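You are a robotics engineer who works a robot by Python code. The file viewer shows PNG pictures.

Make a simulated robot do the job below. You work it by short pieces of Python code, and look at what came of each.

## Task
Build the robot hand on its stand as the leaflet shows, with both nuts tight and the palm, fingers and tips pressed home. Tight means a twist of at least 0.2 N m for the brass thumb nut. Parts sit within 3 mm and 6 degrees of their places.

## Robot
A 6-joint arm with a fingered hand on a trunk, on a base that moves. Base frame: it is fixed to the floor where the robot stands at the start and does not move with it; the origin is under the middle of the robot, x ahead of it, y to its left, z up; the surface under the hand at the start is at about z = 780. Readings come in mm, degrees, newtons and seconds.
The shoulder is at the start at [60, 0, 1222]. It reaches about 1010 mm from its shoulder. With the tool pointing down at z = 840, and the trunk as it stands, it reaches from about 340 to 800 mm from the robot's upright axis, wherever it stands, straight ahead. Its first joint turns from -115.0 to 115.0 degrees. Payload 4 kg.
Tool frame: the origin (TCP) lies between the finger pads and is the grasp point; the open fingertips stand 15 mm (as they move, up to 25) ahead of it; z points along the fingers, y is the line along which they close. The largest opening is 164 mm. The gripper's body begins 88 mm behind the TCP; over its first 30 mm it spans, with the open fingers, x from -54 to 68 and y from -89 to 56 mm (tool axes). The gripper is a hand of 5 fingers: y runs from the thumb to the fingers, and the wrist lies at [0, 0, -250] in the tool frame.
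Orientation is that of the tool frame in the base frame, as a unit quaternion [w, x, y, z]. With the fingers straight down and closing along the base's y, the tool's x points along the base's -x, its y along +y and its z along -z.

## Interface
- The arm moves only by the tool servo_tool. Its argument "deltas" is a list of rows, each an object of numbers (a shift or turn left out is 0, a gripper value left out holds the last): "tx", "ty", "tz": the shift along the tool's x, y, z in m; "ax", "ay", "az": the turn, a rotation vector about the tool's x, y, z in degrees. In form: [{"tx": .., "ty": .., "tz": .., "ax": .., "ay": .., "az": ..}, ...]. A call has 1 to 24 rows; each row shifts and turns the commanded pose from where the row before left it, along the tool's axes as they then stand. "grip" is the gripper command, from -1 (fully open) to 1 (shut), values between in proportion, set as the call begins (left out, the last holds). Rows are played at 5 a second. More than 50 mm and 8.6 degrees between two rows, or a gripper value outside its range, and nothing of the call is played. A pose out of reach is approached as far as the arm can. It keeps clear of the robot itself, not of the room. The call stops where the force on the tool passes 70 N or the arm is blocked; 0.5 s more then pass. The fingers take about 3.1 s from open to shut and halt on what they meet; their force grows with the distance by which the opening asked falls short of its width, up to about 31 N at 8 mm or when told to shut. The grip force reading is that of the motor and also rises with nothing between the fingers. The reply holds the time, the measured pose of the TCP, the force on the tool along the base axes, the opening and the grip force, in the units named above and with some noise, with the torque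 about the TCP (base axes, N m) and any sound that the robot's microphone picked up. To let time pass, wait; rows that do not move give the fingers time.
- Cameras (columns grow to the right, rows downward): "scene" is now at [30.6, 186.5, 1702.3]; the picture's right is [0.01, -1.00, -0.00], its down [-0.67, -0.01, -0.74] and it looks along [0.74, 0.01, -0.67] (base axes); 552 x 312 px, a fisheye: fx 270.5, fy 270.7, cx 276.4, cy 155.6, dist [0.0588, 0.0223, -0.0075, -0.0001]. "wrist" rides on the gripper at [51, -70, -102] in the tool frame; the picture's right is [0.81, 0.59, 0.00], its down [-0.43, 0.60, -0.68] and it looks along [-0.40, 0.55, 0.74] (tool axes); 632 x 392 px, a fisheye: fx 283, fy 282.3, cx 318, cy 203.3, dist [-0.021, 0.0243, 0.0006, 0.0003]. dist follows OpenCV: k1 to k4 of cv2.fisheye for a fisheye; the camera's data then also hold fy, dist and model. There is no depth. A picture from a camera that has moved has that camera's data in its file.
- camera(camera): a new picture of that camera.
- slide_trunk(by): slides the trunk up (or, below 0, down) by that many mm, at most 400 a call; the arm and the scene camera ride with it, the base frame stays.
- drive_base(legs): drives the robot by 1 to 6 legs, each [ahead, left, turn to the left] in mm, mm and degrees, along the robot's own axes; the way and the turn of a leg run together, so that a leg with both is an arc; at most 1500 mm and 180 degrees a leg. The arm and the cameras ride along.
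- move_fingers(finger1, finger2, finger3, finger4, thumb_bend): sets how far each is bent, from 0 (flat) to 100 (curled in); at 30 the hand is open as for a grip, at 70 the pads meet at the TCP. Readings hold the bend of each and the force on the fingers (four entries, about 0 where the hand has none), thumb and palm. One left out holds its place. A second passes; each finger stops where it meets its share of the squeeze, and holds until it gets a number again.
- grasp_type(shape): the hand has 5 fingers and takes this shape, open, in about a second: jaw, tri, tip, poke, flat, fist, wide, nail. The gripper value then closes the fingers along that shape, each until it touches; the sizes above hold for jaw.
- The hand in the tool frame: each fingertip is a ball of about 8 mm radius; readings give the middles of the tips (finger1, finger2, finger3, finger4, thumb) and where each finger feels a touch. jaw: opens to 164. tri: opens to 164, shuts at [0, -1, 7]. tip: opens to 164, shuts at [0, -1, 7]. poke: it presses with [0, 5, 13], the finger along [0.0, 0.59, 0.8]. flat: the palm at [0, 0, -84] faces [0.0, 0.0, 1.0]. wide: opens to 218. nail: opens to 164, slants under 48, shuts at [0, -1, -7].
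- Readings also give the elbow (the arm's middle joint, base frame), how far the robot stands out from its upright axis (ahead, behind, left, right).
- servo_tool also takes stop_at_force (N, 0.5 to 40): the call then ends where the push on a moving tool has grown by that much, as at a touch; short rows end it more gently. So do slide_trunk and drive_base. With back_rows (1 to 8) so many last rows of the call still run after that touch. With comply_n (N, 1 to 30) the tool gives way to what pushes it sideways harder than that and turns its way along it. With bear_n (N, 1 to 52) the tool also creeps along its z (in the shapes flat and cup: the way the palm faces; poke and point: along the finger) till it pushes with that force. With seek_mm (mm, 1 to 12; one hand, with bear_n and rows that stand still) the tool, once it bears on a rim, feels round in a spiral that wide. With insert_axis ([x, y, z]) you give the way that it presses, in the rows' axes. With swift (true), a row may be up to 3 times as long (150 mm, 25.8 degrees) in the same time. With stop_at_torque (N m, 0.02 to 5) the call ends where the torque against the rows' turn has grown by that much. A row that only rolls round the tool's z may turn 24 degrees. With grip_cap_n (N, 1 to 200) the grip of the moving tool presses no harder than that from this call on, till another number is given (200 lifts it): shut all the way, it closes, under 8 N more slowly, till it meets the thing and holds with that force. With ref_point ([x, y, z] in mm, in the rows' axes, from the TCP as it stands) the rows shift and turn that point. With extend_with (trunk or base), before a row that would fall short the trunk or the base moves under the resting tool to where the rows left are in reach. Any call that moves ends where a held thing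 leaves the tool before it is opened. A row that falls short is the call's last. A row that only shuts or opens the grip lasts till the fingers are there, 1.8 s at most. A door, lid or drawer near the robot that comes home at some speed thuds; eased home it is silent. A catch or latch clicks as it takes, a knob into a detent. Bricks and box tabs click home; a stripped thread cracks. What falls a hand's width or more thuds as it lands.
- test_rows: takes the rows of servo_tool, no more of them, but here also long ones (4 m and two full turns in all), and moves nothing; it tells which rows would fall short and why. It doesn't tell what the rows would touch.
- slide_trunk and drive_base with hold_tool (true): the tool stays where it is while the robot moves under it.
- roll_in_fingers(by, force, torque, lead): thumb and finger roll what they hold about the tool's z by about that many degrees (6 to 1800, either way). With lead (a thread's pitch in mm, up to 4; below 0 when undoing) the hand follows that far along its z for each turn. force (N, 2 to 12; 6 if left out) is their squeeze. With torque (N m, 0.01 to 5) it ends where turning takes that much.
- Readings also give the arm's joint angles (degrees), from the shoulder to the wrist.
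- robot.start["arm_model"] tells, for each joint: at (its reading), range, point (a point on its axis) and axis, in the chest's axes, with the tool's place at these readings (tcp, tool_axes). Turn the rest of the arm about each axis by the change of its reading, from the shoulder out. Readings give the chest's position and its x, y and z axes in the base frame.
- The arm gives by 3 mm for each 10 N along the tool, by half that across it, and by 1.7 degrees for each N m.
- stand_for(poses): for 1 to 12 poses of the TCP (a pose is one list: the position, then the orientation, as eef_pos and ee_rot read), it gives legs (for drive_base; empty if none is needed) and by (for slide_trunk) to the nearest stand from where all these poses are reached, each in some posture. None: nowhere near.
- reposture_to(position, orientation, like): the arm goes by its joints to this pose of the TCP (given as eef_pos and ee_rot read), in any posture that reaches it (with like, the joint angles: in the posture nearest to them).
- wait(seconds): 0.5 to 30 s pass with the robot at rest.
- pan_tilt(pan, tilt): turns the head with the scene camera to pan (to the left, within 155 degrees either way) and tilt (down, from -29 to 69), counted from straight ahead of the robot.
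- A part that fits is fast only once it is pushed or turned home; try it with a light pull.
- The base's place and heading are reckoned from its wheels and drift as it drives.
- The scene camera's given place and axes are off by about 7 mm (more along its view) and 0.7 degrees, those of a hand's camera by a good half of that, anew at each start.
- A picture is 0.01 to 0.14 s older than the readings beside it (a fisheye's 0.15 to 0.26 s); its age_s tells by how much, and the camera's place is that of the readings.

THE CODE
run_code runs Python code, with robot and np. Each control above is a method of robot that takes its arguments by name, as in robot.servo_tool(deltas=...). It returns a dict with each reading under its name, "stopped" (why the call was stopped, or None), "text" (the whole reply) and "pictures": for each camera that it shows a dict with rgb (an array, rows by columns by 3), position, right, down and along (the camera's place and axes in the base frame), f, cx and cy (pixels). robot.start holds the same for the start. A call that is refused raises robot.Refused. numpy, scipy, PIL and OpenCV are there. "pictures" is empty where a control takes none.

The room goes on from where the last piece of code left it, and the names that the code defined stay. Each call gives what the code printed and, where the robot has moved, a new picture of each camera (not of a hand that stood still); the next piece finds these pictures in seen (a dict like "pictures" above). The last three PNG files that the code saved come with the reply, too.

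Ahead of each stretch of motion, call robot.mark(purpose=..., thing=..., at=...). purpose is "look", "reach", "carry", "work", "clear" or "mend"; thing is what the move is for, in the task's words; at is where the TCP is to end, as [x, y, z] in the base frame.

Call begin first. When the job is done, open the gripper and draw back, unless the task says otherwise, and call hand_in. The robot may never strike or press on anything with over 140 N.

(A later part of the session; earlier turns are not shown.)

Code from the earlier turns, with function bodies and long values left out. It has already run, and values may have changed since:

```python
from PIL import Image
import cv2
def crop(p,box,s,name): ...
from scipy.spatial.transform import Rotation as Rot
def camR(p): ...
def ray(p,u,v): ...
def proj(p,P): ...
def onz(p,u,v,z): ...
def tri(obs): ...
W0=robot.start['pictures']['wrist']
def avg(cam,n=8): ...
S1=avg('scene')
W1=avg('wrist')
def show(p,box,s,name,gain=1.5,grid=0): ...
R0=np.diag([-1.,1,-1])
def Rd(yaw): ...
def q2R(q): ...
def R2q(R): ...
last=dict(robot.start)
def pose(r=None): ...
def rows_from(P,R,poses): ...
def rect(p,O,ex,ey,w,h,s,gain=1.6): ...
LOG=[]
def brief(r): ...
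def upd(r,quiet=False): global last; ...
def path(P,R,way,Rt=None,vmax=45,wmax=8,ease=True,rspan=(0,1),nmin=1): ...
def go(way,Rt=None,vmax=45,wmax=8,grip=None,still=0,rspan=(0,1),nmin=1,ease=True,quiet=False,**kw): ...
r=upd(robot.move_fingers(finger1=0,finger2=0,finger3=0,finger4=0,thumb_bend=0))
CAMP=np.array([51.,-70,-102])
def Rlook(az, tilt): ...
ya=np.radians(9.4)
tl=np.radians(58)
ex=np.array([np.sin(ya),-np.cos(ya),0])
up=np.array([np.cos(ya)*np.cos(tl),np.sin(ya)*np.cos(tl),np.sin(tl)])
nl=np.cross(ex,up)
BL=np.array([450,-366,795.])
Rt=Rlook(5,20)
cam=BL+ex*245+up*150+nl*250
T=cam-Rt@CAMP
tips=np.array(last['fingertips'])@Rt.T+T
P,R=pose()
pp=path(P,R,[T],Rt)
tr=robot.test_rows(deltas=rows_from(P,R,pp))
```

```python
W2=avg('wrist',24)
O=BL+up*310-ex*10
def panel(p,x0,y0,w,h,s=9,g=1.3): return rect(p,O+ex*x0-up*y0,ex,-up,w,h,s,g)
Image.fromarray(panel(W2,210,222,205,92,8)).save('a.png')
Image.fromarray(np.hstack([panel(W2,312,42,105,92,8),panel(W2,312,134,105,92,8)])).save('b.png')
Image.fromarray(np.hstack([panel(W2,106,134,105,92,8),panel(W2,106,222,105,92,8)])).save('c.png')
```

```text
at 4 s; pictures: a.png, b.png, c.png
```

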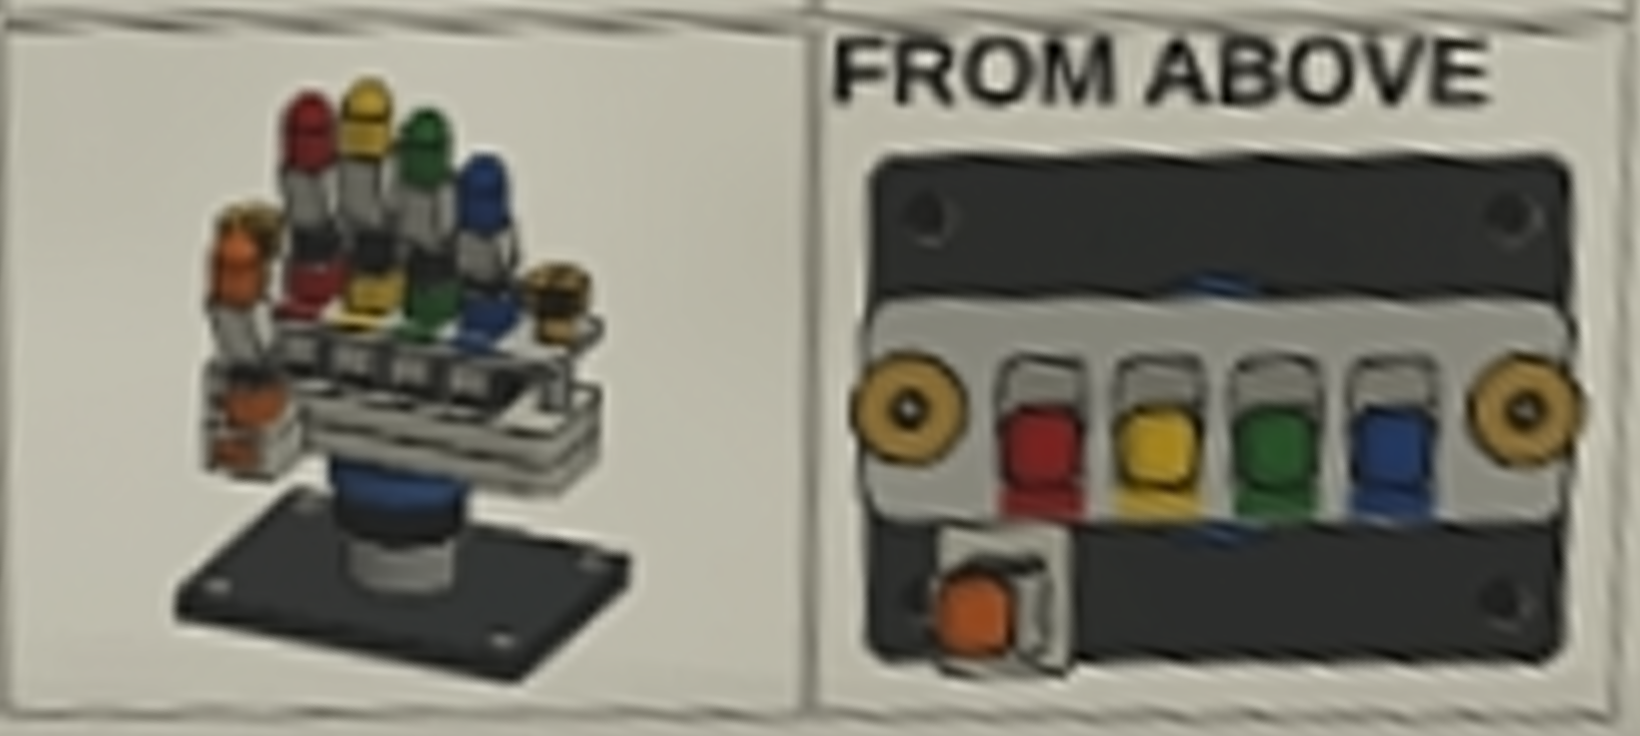

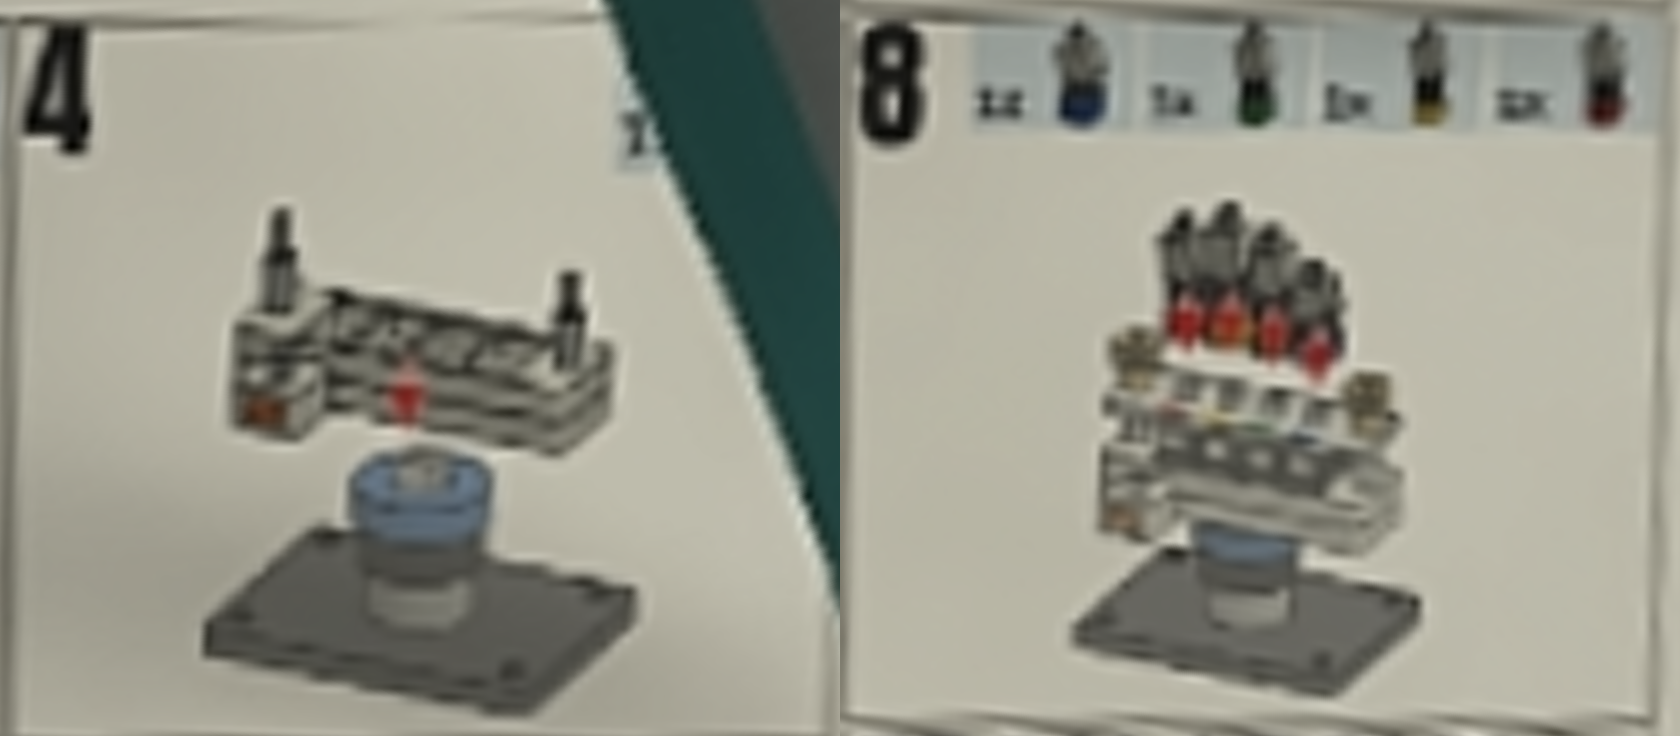

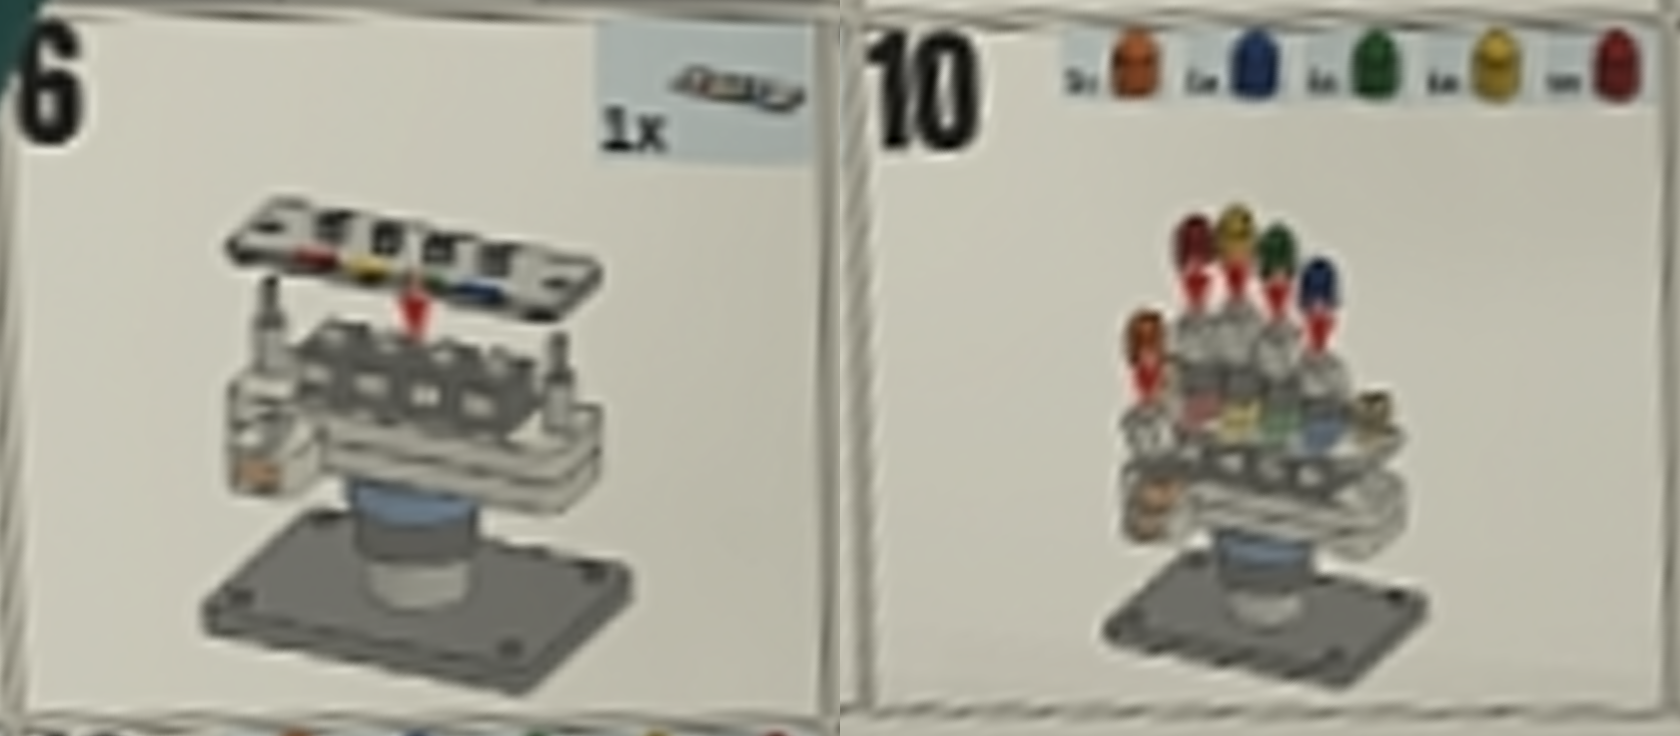

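```python
S2=avg('scene',6)
Rt=Rlook(5,20);cam=BL+ex*55+up*135+nl*235;T=cam-Rt@CAMP
tips=np.array(last['fingertips'])@Rt.T+T
print(T,(tips-BL)@nl,tips[:,2])
robot.mark(purpose='look',thing='leaflet',at=T.tolist())
go(T,Rt)
W3=avg('wrist',20)
Image.fromarray(np.hstack([panel(W3,8,130,105,92,8),panel(W3,8,222,105,92,8)])).save('a.png')
Image.fromarray(panel(W3,0,0,215,140,6)).save('b.png')
```

```text
[ 448.78 -431.11  967.79] [162.66  80.79  37.66  95.12 175.11] [ 944.95  990.66 1017.79  988.76  946.97]
t=6.0 pos=[ 449.7 -430.2  967.8] yaw=-47.5 z_ax=[0.338, 0.025, -0.941] F=[-1.1, -1.0, -0.9] T=[0.0, -0.02, -0.04] open=122.6 gf=0.0 ff=[0.1, 0.0, 0.2, 0.1, 0.1, 0.0] stop=None
    joints allow a turn about the tool's z of: [290.0, -50.0]
at 6 s; pictures: scene, wrist, a.png, b.png
```

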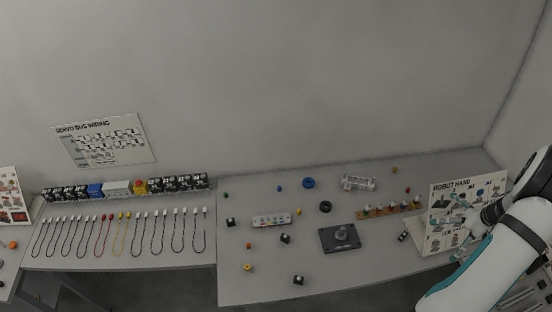

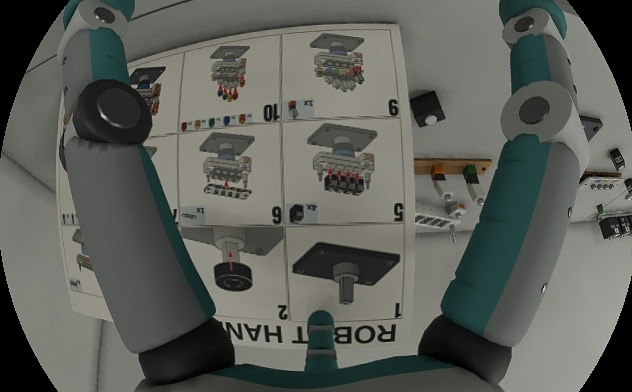

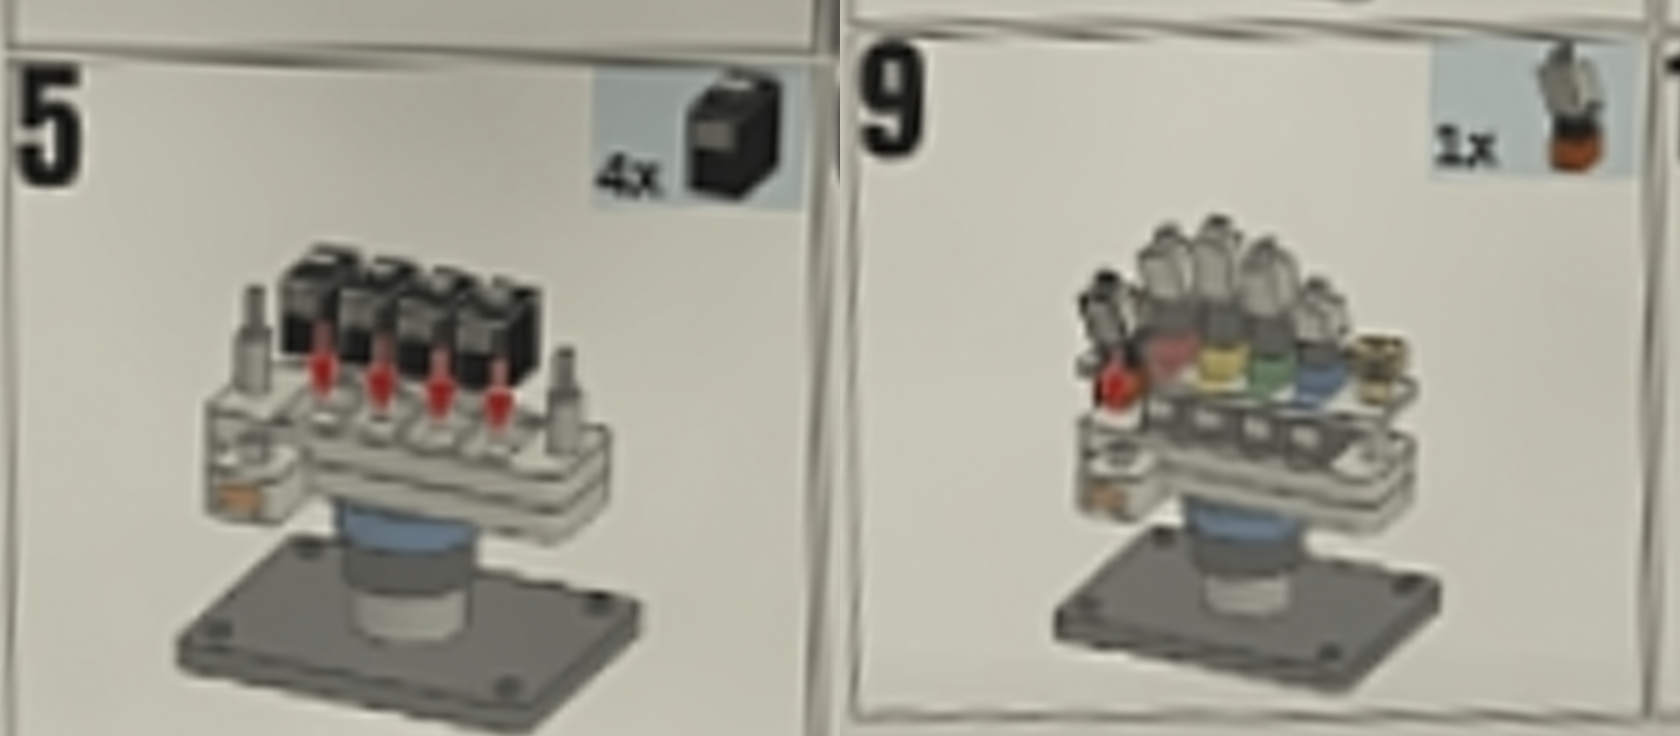

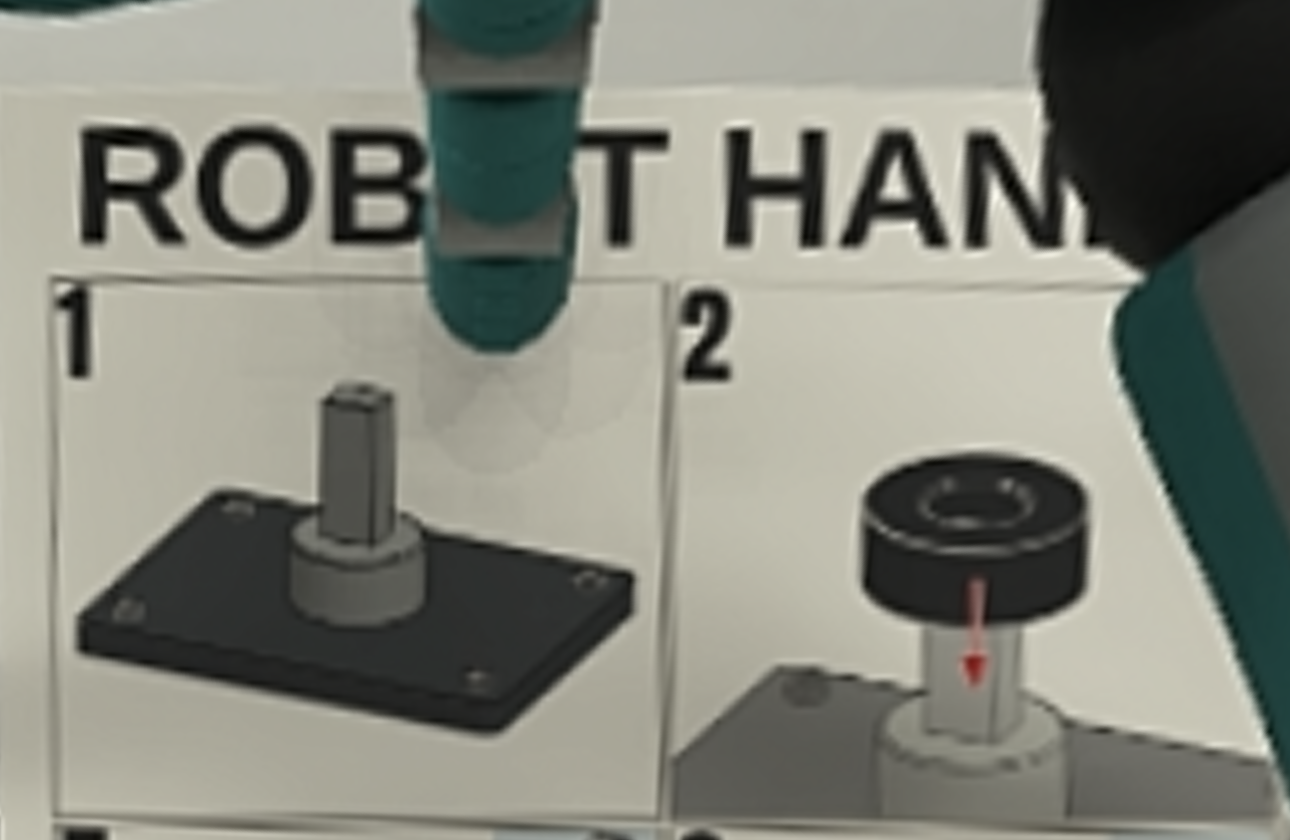

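```python
show(W1,(340,0,632,220),5,'a.png',gain=2.2,grid=20)
print(last['stands out'],last['joint angles'],last['chest position'])
def PZ(p,yaw): return list(map(float,p))+R2q(Rd(yaw))
near=[PZ([700,-5,805],-81),PZ([835,57,805],-81),PZ([830,-160,820],-100),PZ([551,-45,900],-81),PZ([551,-45,1020],-81),PZ([636,381,815],-81),PZ([396,116,815],-81),PZ([537,-300,815],-81),PZ([443,298,810],-81)]
for ps in (near,near+[PZ([935,-388,810],-81)],near+[PZ([770,420,810],-81)],[PZ([935,-388,810],-81),PZ([551,-45,950],-81)]):
    print(robot.stand_for(poses=ps)['text'])
```

```text
[568.0, 308.0, 308.0, 550.0] [55.1, 35.8, 0.0, 103.5, 31.4, 34.2, -121.1] [0.5, -0.5, 1222.9]
legs: [[150.0, -75.0, 0.0]]
by: 0.0
legs: [[225.0, -150.0, 0.0], [0.0, 0.0, -15.0]]
by: 0.0
legs: [[150.0, 75.0, 0.0]]
by: 100.0
legs: [[225.0, -300.0, 0.0]]
by: -100.0
at 6 s; pictures: scene, wrist, a.png
```

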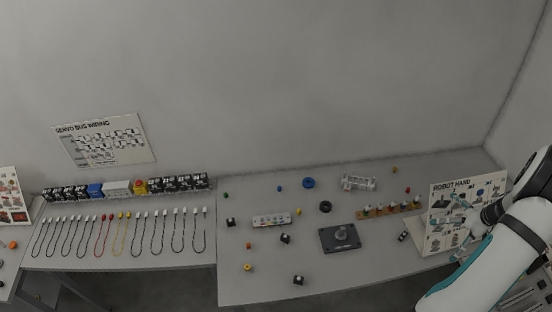

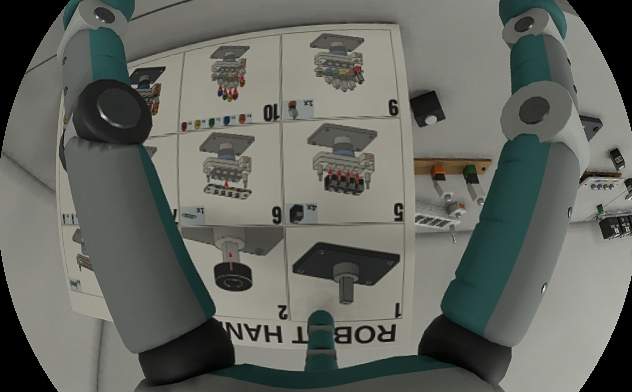

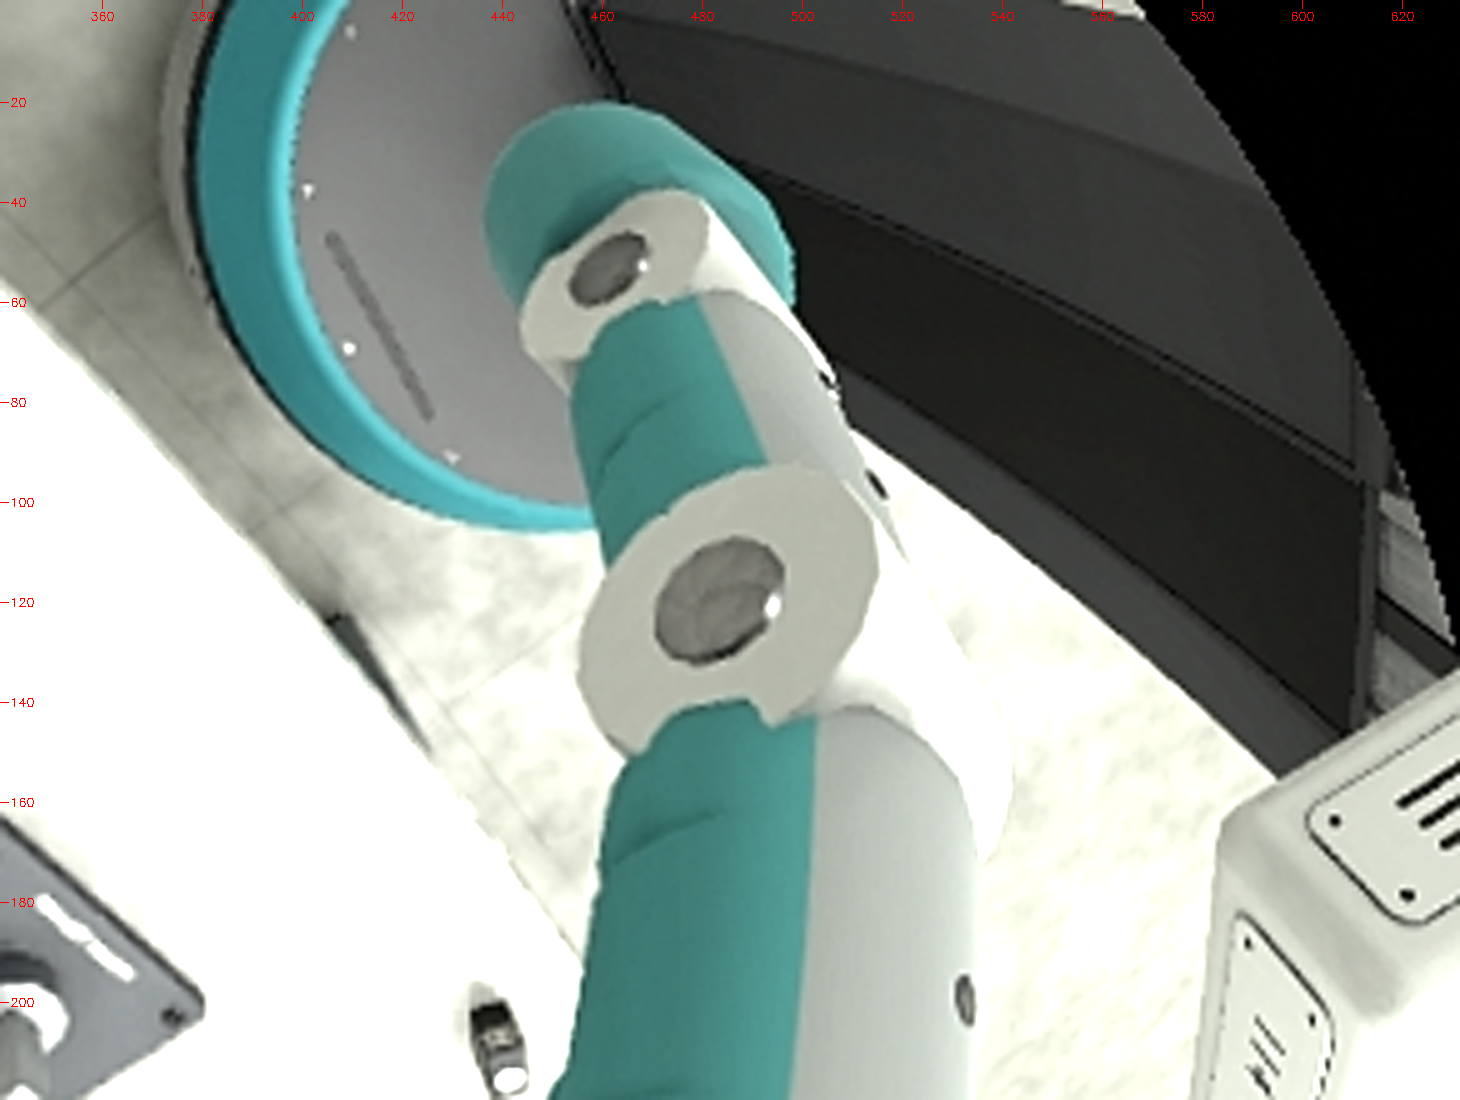

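```python
print(onz(W1,405,122,0.))
T=np.array([520.,-10,1000])
robot.mark(purpose='reach',thing='black ring',at=T.tolist())
go([[430,-330,1000],T],Rd(-81))
W4=avg('wrist',12)
r=upd(robot.pan_tilt(pan=-18,tilt=60))
S3=avg('scene',6)
show(S3,(0,0,552,312),3,'a.png',gain=1.8,grid=50)
show(W4,(120,0,520,350),4,'b.png',gain=1.4,grid=20)
```

```text
[349.42 338.63   0.  ]
t=9.4 pos=[ 520.3   -9.5 1003. ] yaw=-80.9 z_ax=[-0.0, 0.003, -1.0] F=[1.2, 0.0, 0.0] T=[0.0, 0.01, 0.02] open=122.6 gf=0.2 ff=[0.0, 0.1, 0.1, 0.0, 0.1, 0.1] stop=None
    joints allow a turn about the tool's z of: [180.0, -160.0]
t=10.6 pos=[ 520.2   -9.4 1003. ] yaw=-80.9 z_ax=[-0.0, 0.003, -1.0] F=[-0.3, 0.2, 0.4] T=[-0.01, 0.0, -0.02] open=122.6 gf=0.0 ff=[0.0, 0.1, 0.0, 0.0, 0.1, 0.1] stop=None
at 11 s; pictures: scene, wrist, a.png, b.png
```

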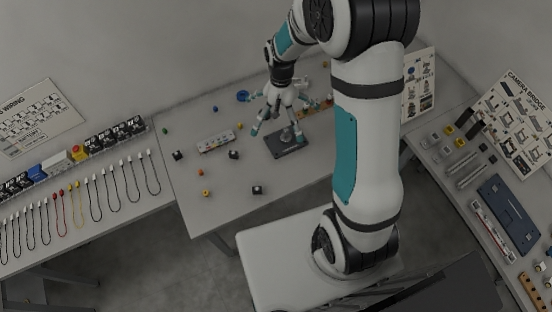

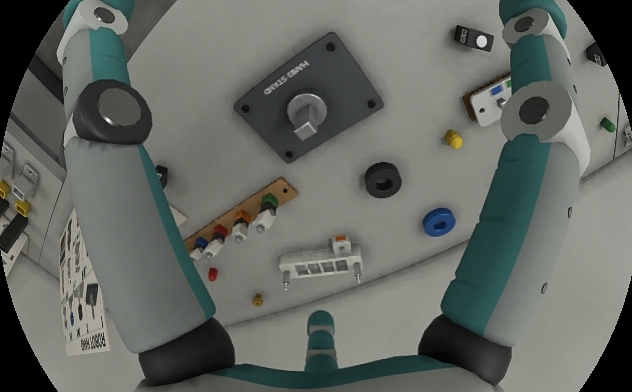

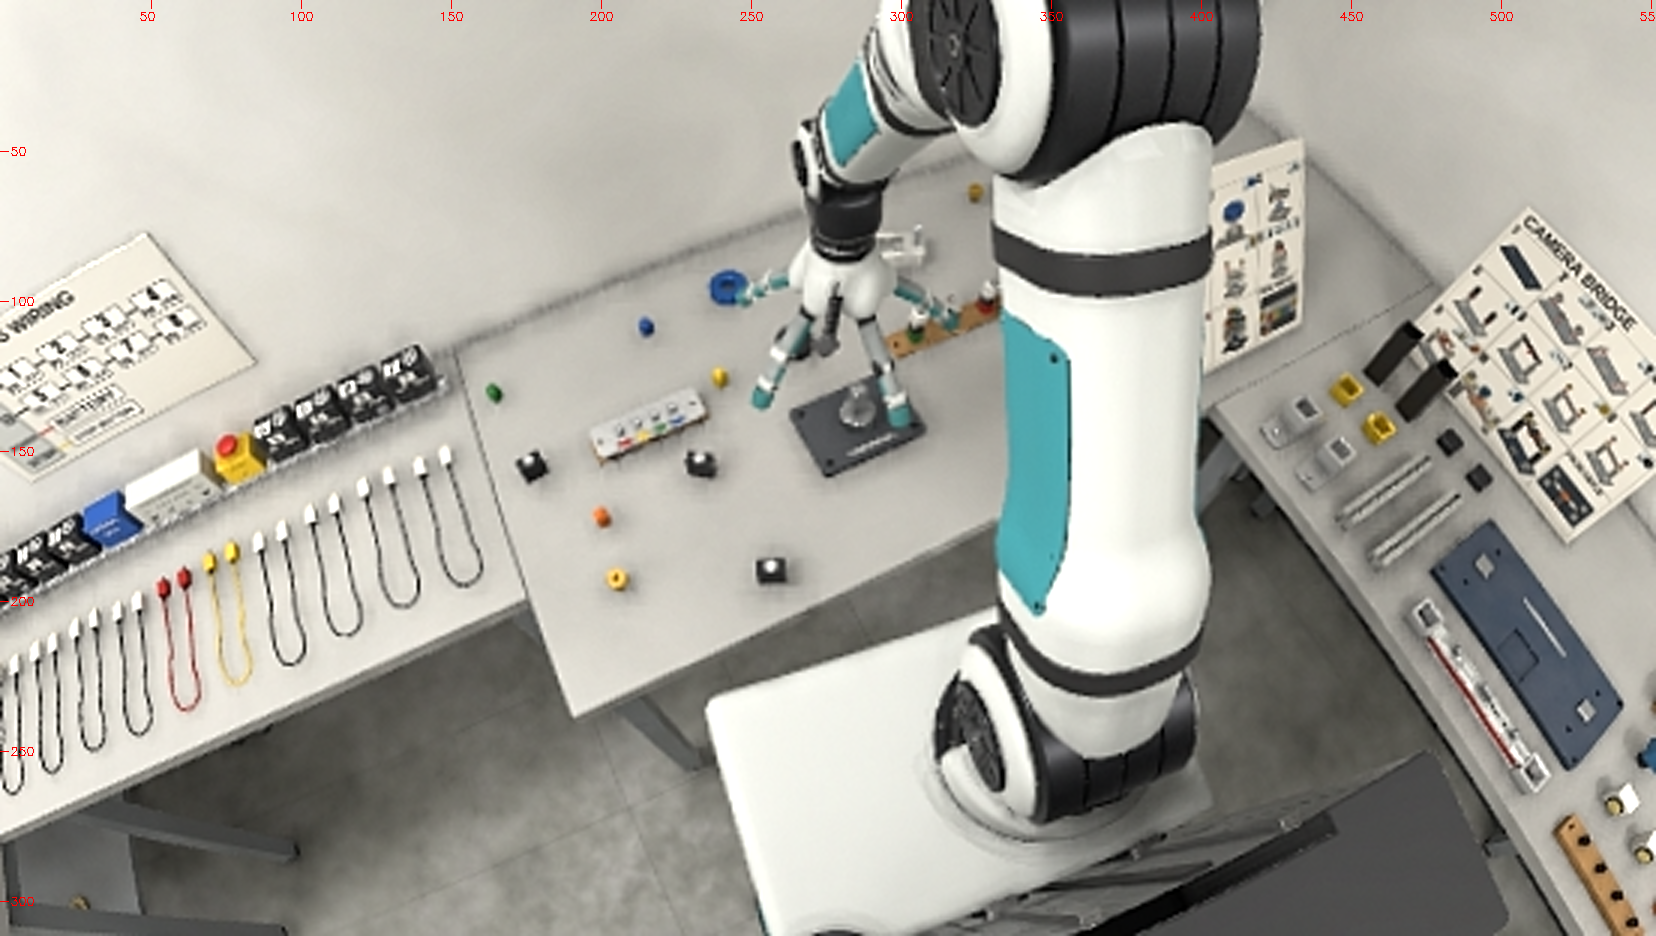

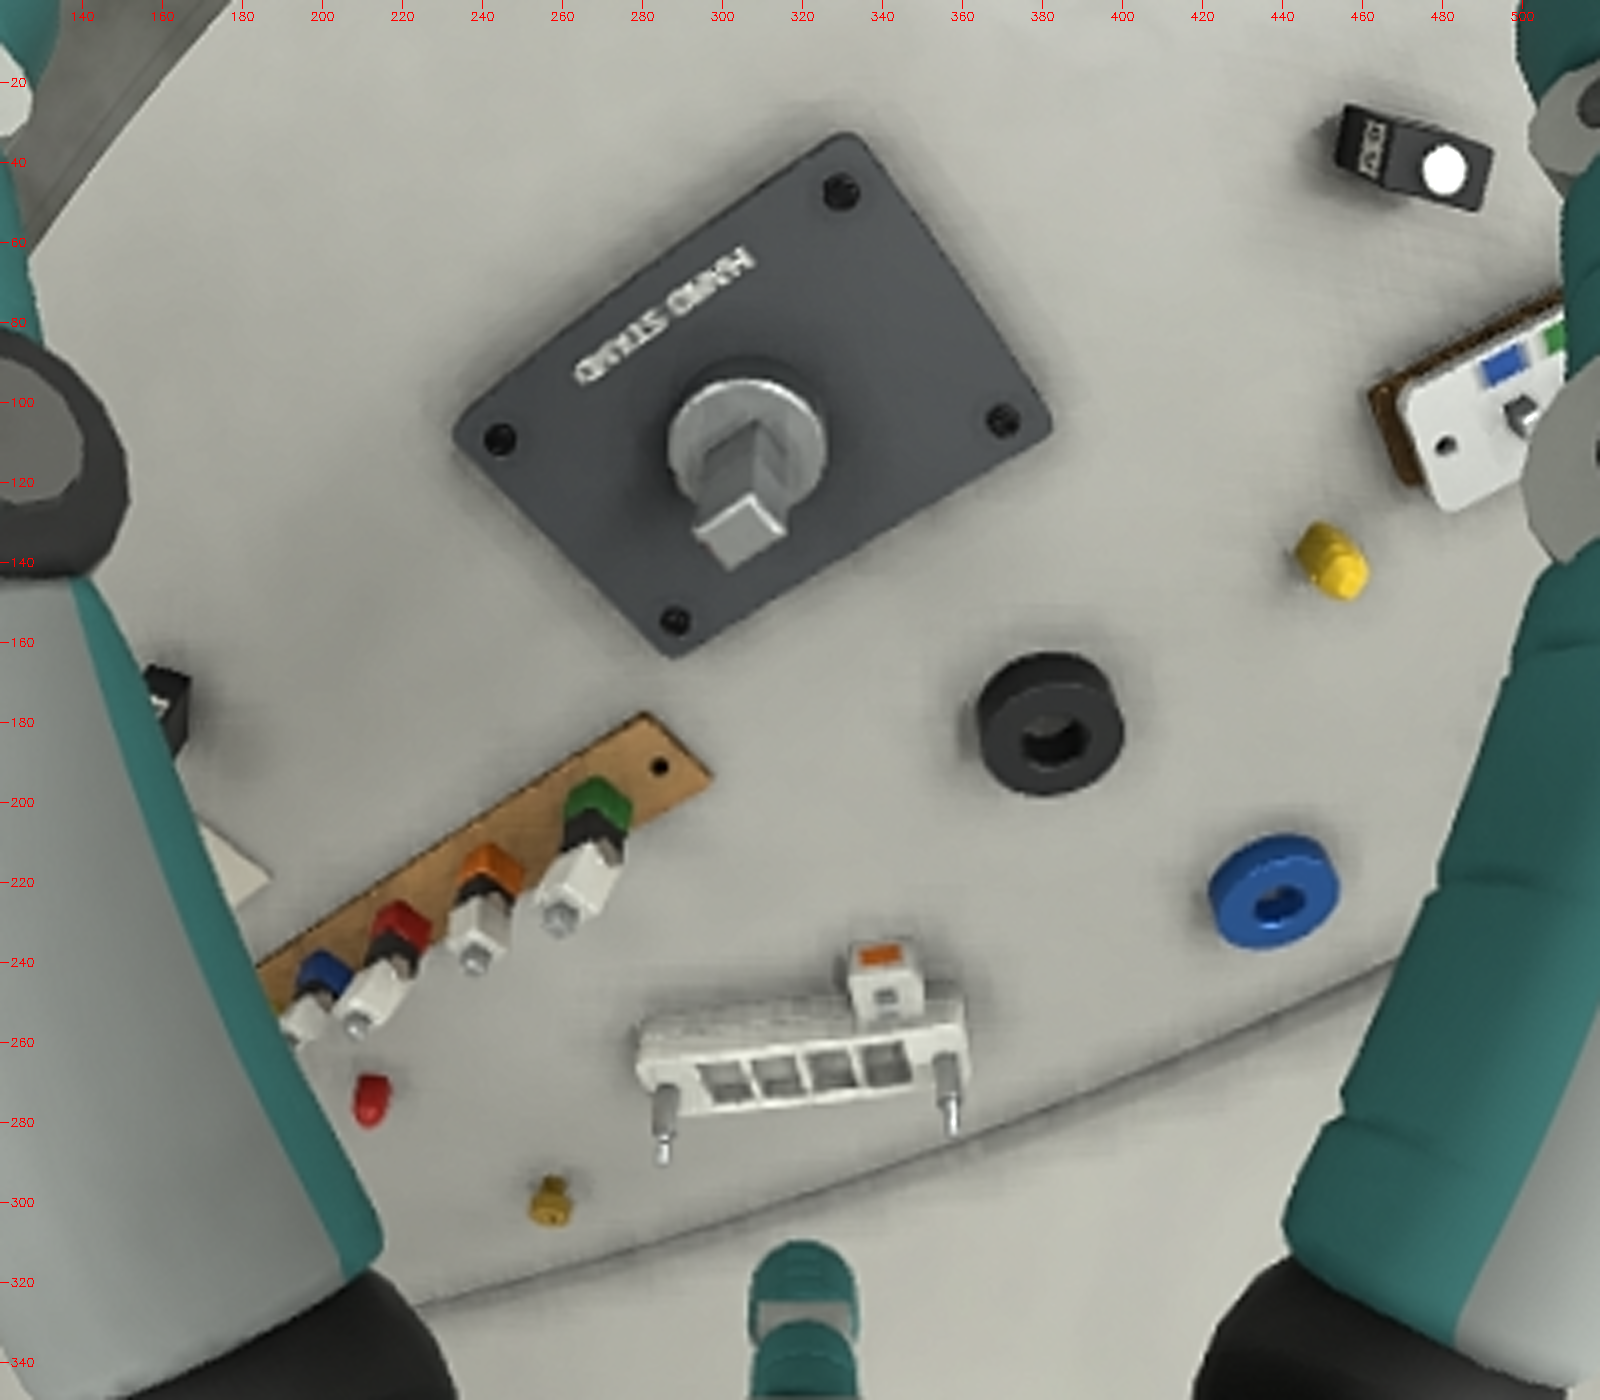

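```python
from scipy.optimize import least_squares
from scipy import ndimage as ndi
def gray(p): 
    a=p['rgbf'] if 'rgbf' in p else p['rgb'].astype(np.float32)
    return a.mean(2)
def blob(p,u,v,r,sign=-1,chan=None,it=4):
    g=gray(p) if chan is None else chan
    U,V=np.meshgrid(np.arange(g.shape[1]),np.arange(g.shape[0]))
    for _ in range(it):
        d=np.hypot(U-u,V-v);m=d<=r;ring=(d>r)&(d<=r+1.5)
        bg=np.median(g[ring]);w=np.clip(sign*(g-bg),0,None)*m
        w=np.clip(w,0,np.percentile(w[m],85)+1e-6) if r>4 else w
        w=np.clip(w-0.2*w.max(),0,None)
        u,v=(w*U).sum()/w.sum(),(w*V).sum()/w.sum()
    return float(u),float(v)
# tool->camera nominal
Ps,Rs=pose(robot.start)
RC=np.array([[0.81,0.59,0],[-0.43,0.60,-0.68],[-0.40,0.55,0.74]]).T
print(Rs.T@camR(W0),Rs.T@(W0['position']-Ps))
P,R=pose();print(R.T@camR(W4),R.T@(W4['position']-P))
VIEW={'W1':W1,'W2':W2,'W3':W3,'W4':W4}
OBS={}
def ob(name,view,uv): OBS.setdefault(name,{})[view]=np.array(uv,float)
for n,a,b in [('sFL',(374.3,202.6),(329.3,47.3)),('sFR',(336.5,170.3),(244.6,109)),('sBR',(307.5,192.8),(288,154.6))]:
    ob(n,'W1',blob(W1,*a,3));ob(n,'W4',blob(W4,*b,6))
ob('sBL','W4',blob(W4,370,104.5,5.5))
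ob('rackhole','W1',blob(W1,276.4,191.2,2.5));ob('rackhole','W4',blob(W4,284.4,191,3.5))
print(OBS)
show(W3,(400,70,632,260),6,'a.png',grid=10)
show(W1,(180,80,470,320),5,'b.png',grid=10)
show(W2,(560,100,632,230),8,'c.png',grid=10)
```

```text
[[ 0.81 -0.44 -0.4 ]
 [ 0.59  0.59  0.55]
 [-0.   -0.68  0.74]] [  49.24  -70.51 -102.26]
[[ 0.81 -0.43 -0.4 ]
 [ 0.59  0.6   0.55]
 [ 0.   -0.68  0.73]] [  51.46  -69.87 -100.17]
{'sFL': {'W1': array([374.06, 202.96]), 'W4': array([329.59,  47.9 ])}, 'sFR': {'W1': array([336.52, 170.51]), 'W4': array([244.62, 109.51])}, 'sBR': {'W1': array([307.59, 192.93]), 'W4': array([288.41, 154.93])}, 'sBL': {'W4': array([370.15, 104.93])}, 'rackhole': {'W1': array([276.51, 191.21]), 'W4': array([284.48, 191.24])}}
at 11 s; pictures: a.png, b.png, c.png
```

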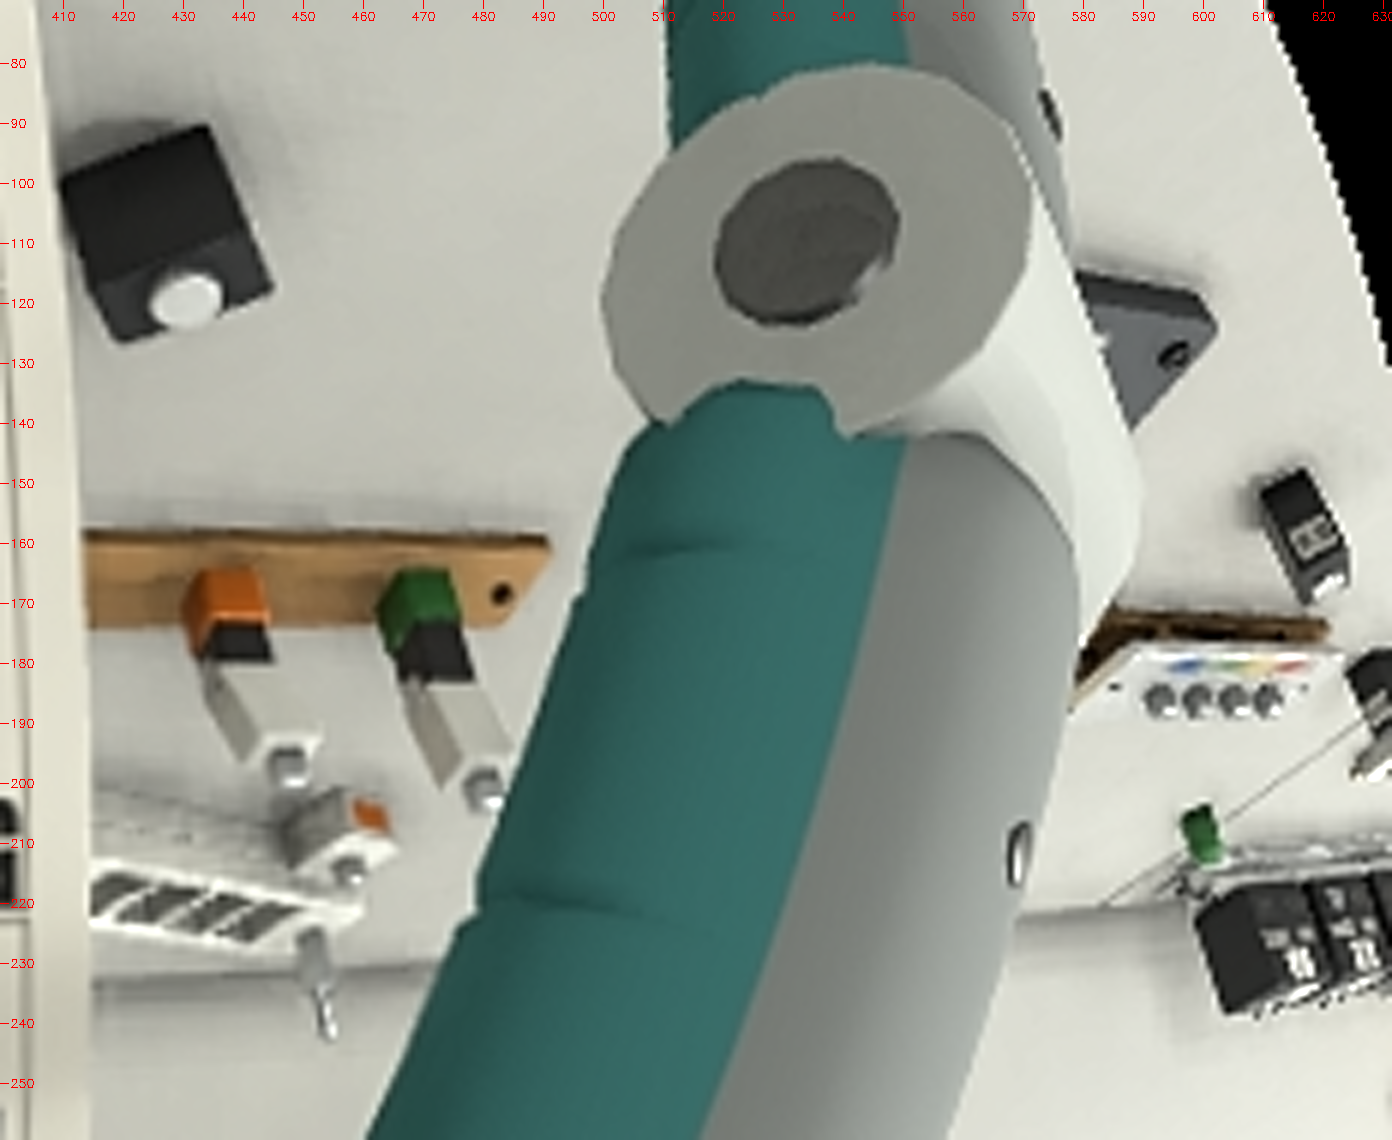

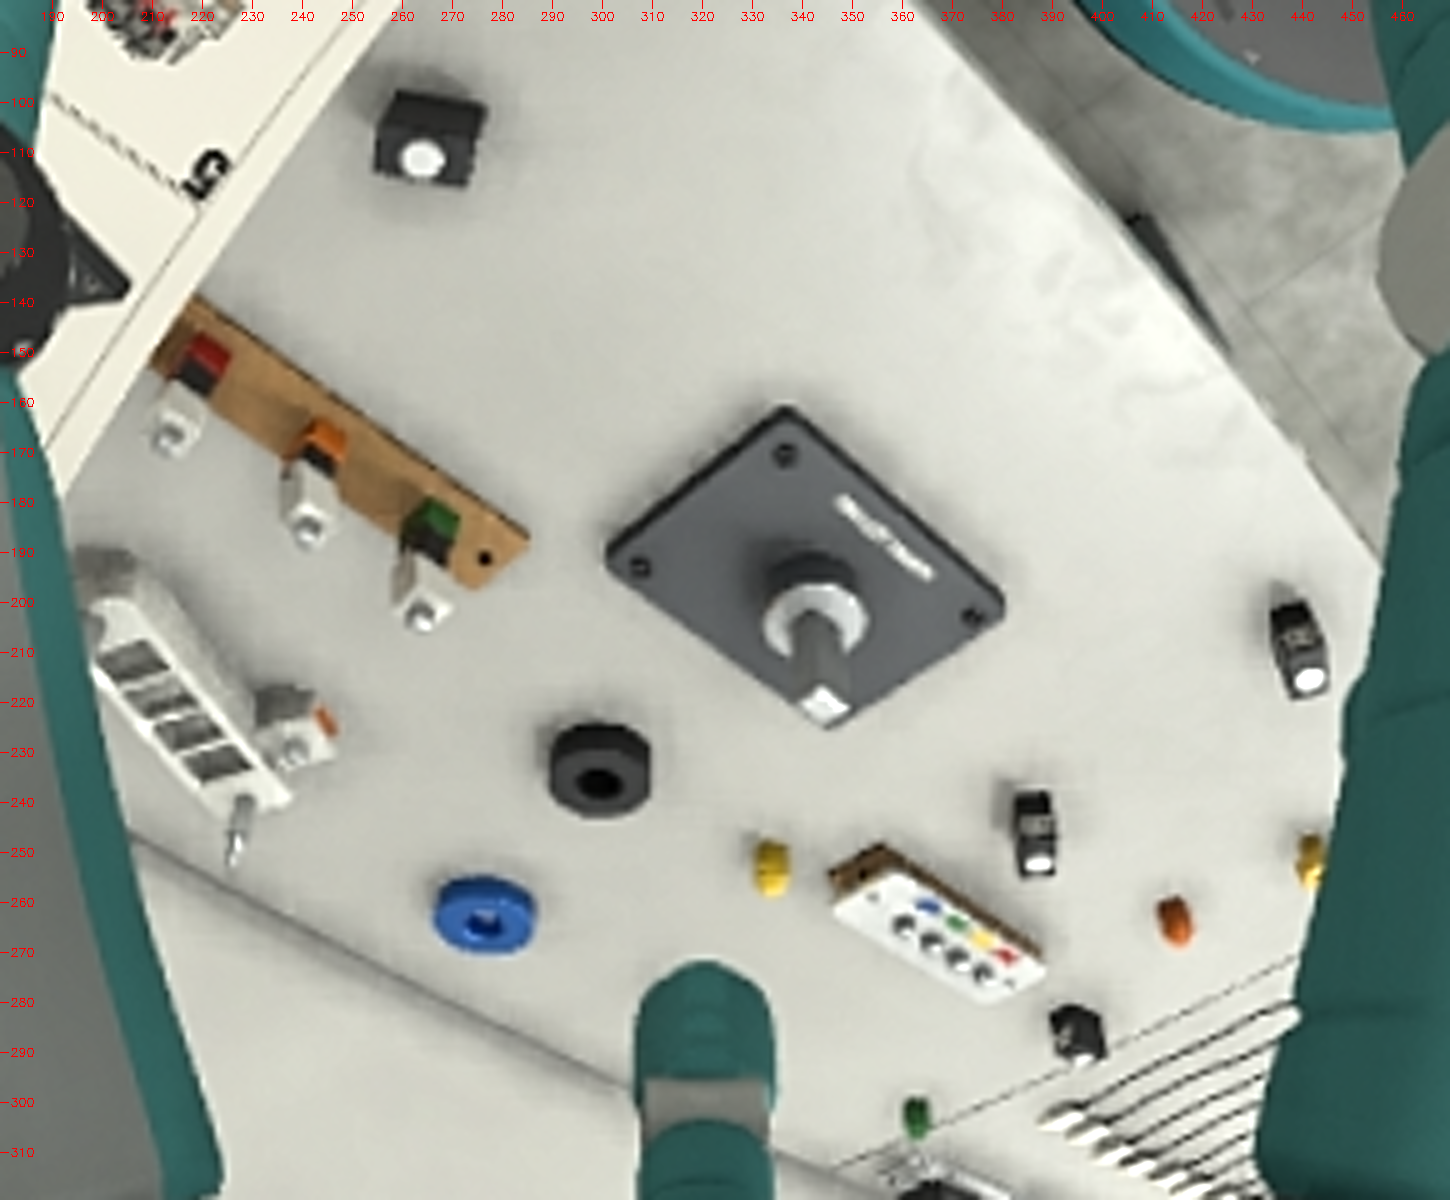

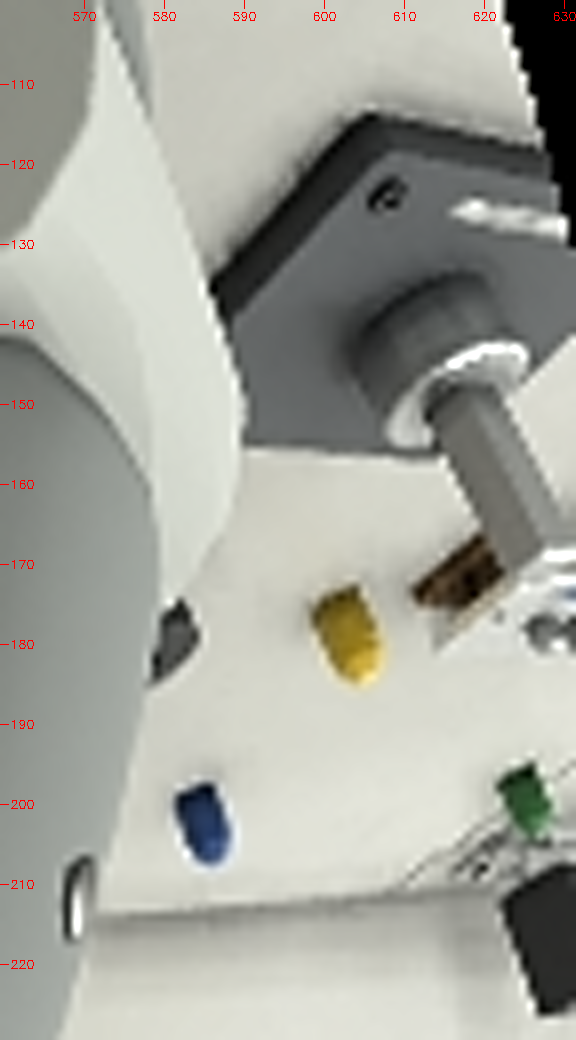

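```python
import ast
def parse(t):
    d={}
    for l in t.split('\n'):
        if ': ' in l:
            k,v=l.split(': ',1)
            try:d[k]=ast.literal_eval(v)
            except Exception: pass
    return d
L=[parse(t) for t in LOG]
for nm,d in (('W1',robot.start),('W1',L[0]),('W2',L[1]),('W3',L[2]),('W4',L[3]),('W4',L[4])):
    P,R=pose(d);p=VIEW[nm];print(nm,d['ee_rot'],R.T@(p['position']-P),np.round(Rot.from_matrix(R.T@camR(p)).as_rotvec(degrees=True),2), 'world diff',p['position']-P-R@CAMP)
print(seen['wrist']['position'],W4['position'],[q['position'] for q in W4['all']][:3])
ob('rackhole','W3',blob(W3,483,168.6,3));ob('sFL','W3',blob(W3,595,128.7,3.5));ob('sFR','W2',blob(W2,607.7,123.7,3.5))
ob('horn4','W1',blob(W1,264,111.2,5,1));ob('horn4','W3',blob(W3,430.5,119.5,7,1))
ob('horn2','W1',blob(W1,387.3,251.8,2.6,1));ob('horn2','W4',blob(W4,480.7,42,7,1))
ob('plholeR','W4',blob(W4,481,110.6,3.5));ob('plholeR','W3',blob(W3,585.3,183.9,2));ob('plholeR','W1',blob(W1,354.2,259.2,2))
# leaflet correspondences by template matching in rectified pictures
sc=3
RL={k:rect(VIEW[k],O,ex,-up,430,330,sc,1.0).astype(np.float32).mean(2) for k in('W1','W2','W3')}
def match(a,b,x,y,h=13,m=14):
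    x,y,h,m=int(x*sc),int(y*sc),h*sc,m*sc
    t=a[y-h:y+h+1,x-h:x+h+1];im=b[y-h-m:y+h+m+1,x-h-m:x+h+m+1]
    c=cv2.matchTemplate(im,t,cv2.TM_CCOEFF_NORMED);j,i=np.unravel_index(c.argmax(),c.shape)
    if not(0<i<c.shape[1]-1 and 0<j<c.shape[0]-1): return None
    dx=(c[j,i-1]-c[j,i+1])/2/(c[j,i-1]-2*c[j,i]+c[j,i+1]);dy=(c[j-1,i]-c[j+1,i])/2/(c[j-1,i]-2*c[j,i]+c[j+1,i])
    return (x+i-m+dx)/sc,(y+j-m+dy)/sc,c.max()
def lp(x,y): return O+ex*x-up*y
for n,(x,y) in enumerate([(160,88),(158,165),(160,210),(160,295),(160,255),(195,55),(195,145),(170,30),(58,185),(58,207),(58,265),(58,292),(28,232),(28,150),(160,190),(132,30)]):
    for k in ('W1','W2'):
        try: m=match(RL['W3'],RL[k],x,y)
        except Exception: m=None
        if m and m[2]>0.86:
            print(n,k,(x,y),np.round(m,2));ob(f'L{n}','W3',proj(W3,lp(x,y)));ob(f'L{n}',k,proj(VIEW[k],lp(m[0],m[1])))
```

```text
W1 [0.0, -0.001, 1.0, -0.001] [  49.24  -70.51 -102.26] [-41.18 -13.3   34.51] world diff [ 1.76 -0.5   0.26]
W1 [-0.001, -0.001, 1.0, -0.001] [  49.45  -71.01 -101.76] [-41.21 -13.4   34.47] world diff [ 1.56 -1.   -0.24]
W2 [0.153, 0.409, 0.895, 0.087] [  50.18  -67.31 -102.67] [-41.21 -13.39  34.32] world diff [2.17 1.1  1.55]
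W3 [0.151, 0.41, 0.896, 0.083] [  49.95  -68.59 -101.52] [-41.23 -13.45  34.26] world diff [1.81 0.13 0.14]
W4 [-0.001, 0.649, 0.761, 0.001] [  51.57  -69.96 -100.17] [-41.25 -13.42  34.24] world diff [-0.05  0.58 -1.83]
W4 [-0.001, 0.649, 0.761, 0.001] [  51.46  -69.87 -100.17] [-41.25 -13.42  34.24] world diff [ 0.05  0.48 -1.83]
[ 443.    30.1 1103.3] [ 443.1   30.1 1103.3] [array([ 443.1,   30.1, 1103.3]), array([ 443.1,   30.1, 1103.3]), array([ 443.1,   30.1, 1103.3])]
0 W1 (160, 88) [161.39  94.19   0.96]
0 W2 (160, 88) [154.02  85.53   0.98]
1 W2 (158, 165) [154.35 163.09   0.98]
2 W2 (160, 210) [157.39 208.38   0.98]
3 W2 (160, 295) [159.94 294.05   0.94]
4 W2 (160, 255) [158.97 253.73   0.98]
6 W1 (195, 145) [196.75 150.13   0.92]
8 W1 (58, 185) [ 59.2  189.62   0.93]
9 W1 (58, 207) [ 59.17 211.42   0.94]
10 W1 (58, 265) [ 59.21 269.03   0.9 ]
11 W1 (58, 292) [ 59.18 295.95   0.9 ]
12 W1 (28, 232) [ 28.92 236.23   0.96]
13 W1 (28, 150) [ 29.19 155.28   0.95]
14 W2 (160, 190) [157.07 188.24   0.97]
15 W1 (132, 30) [133.09  37.39   0.98]
at 11 s; pictures: none, as the robot has not moved
```

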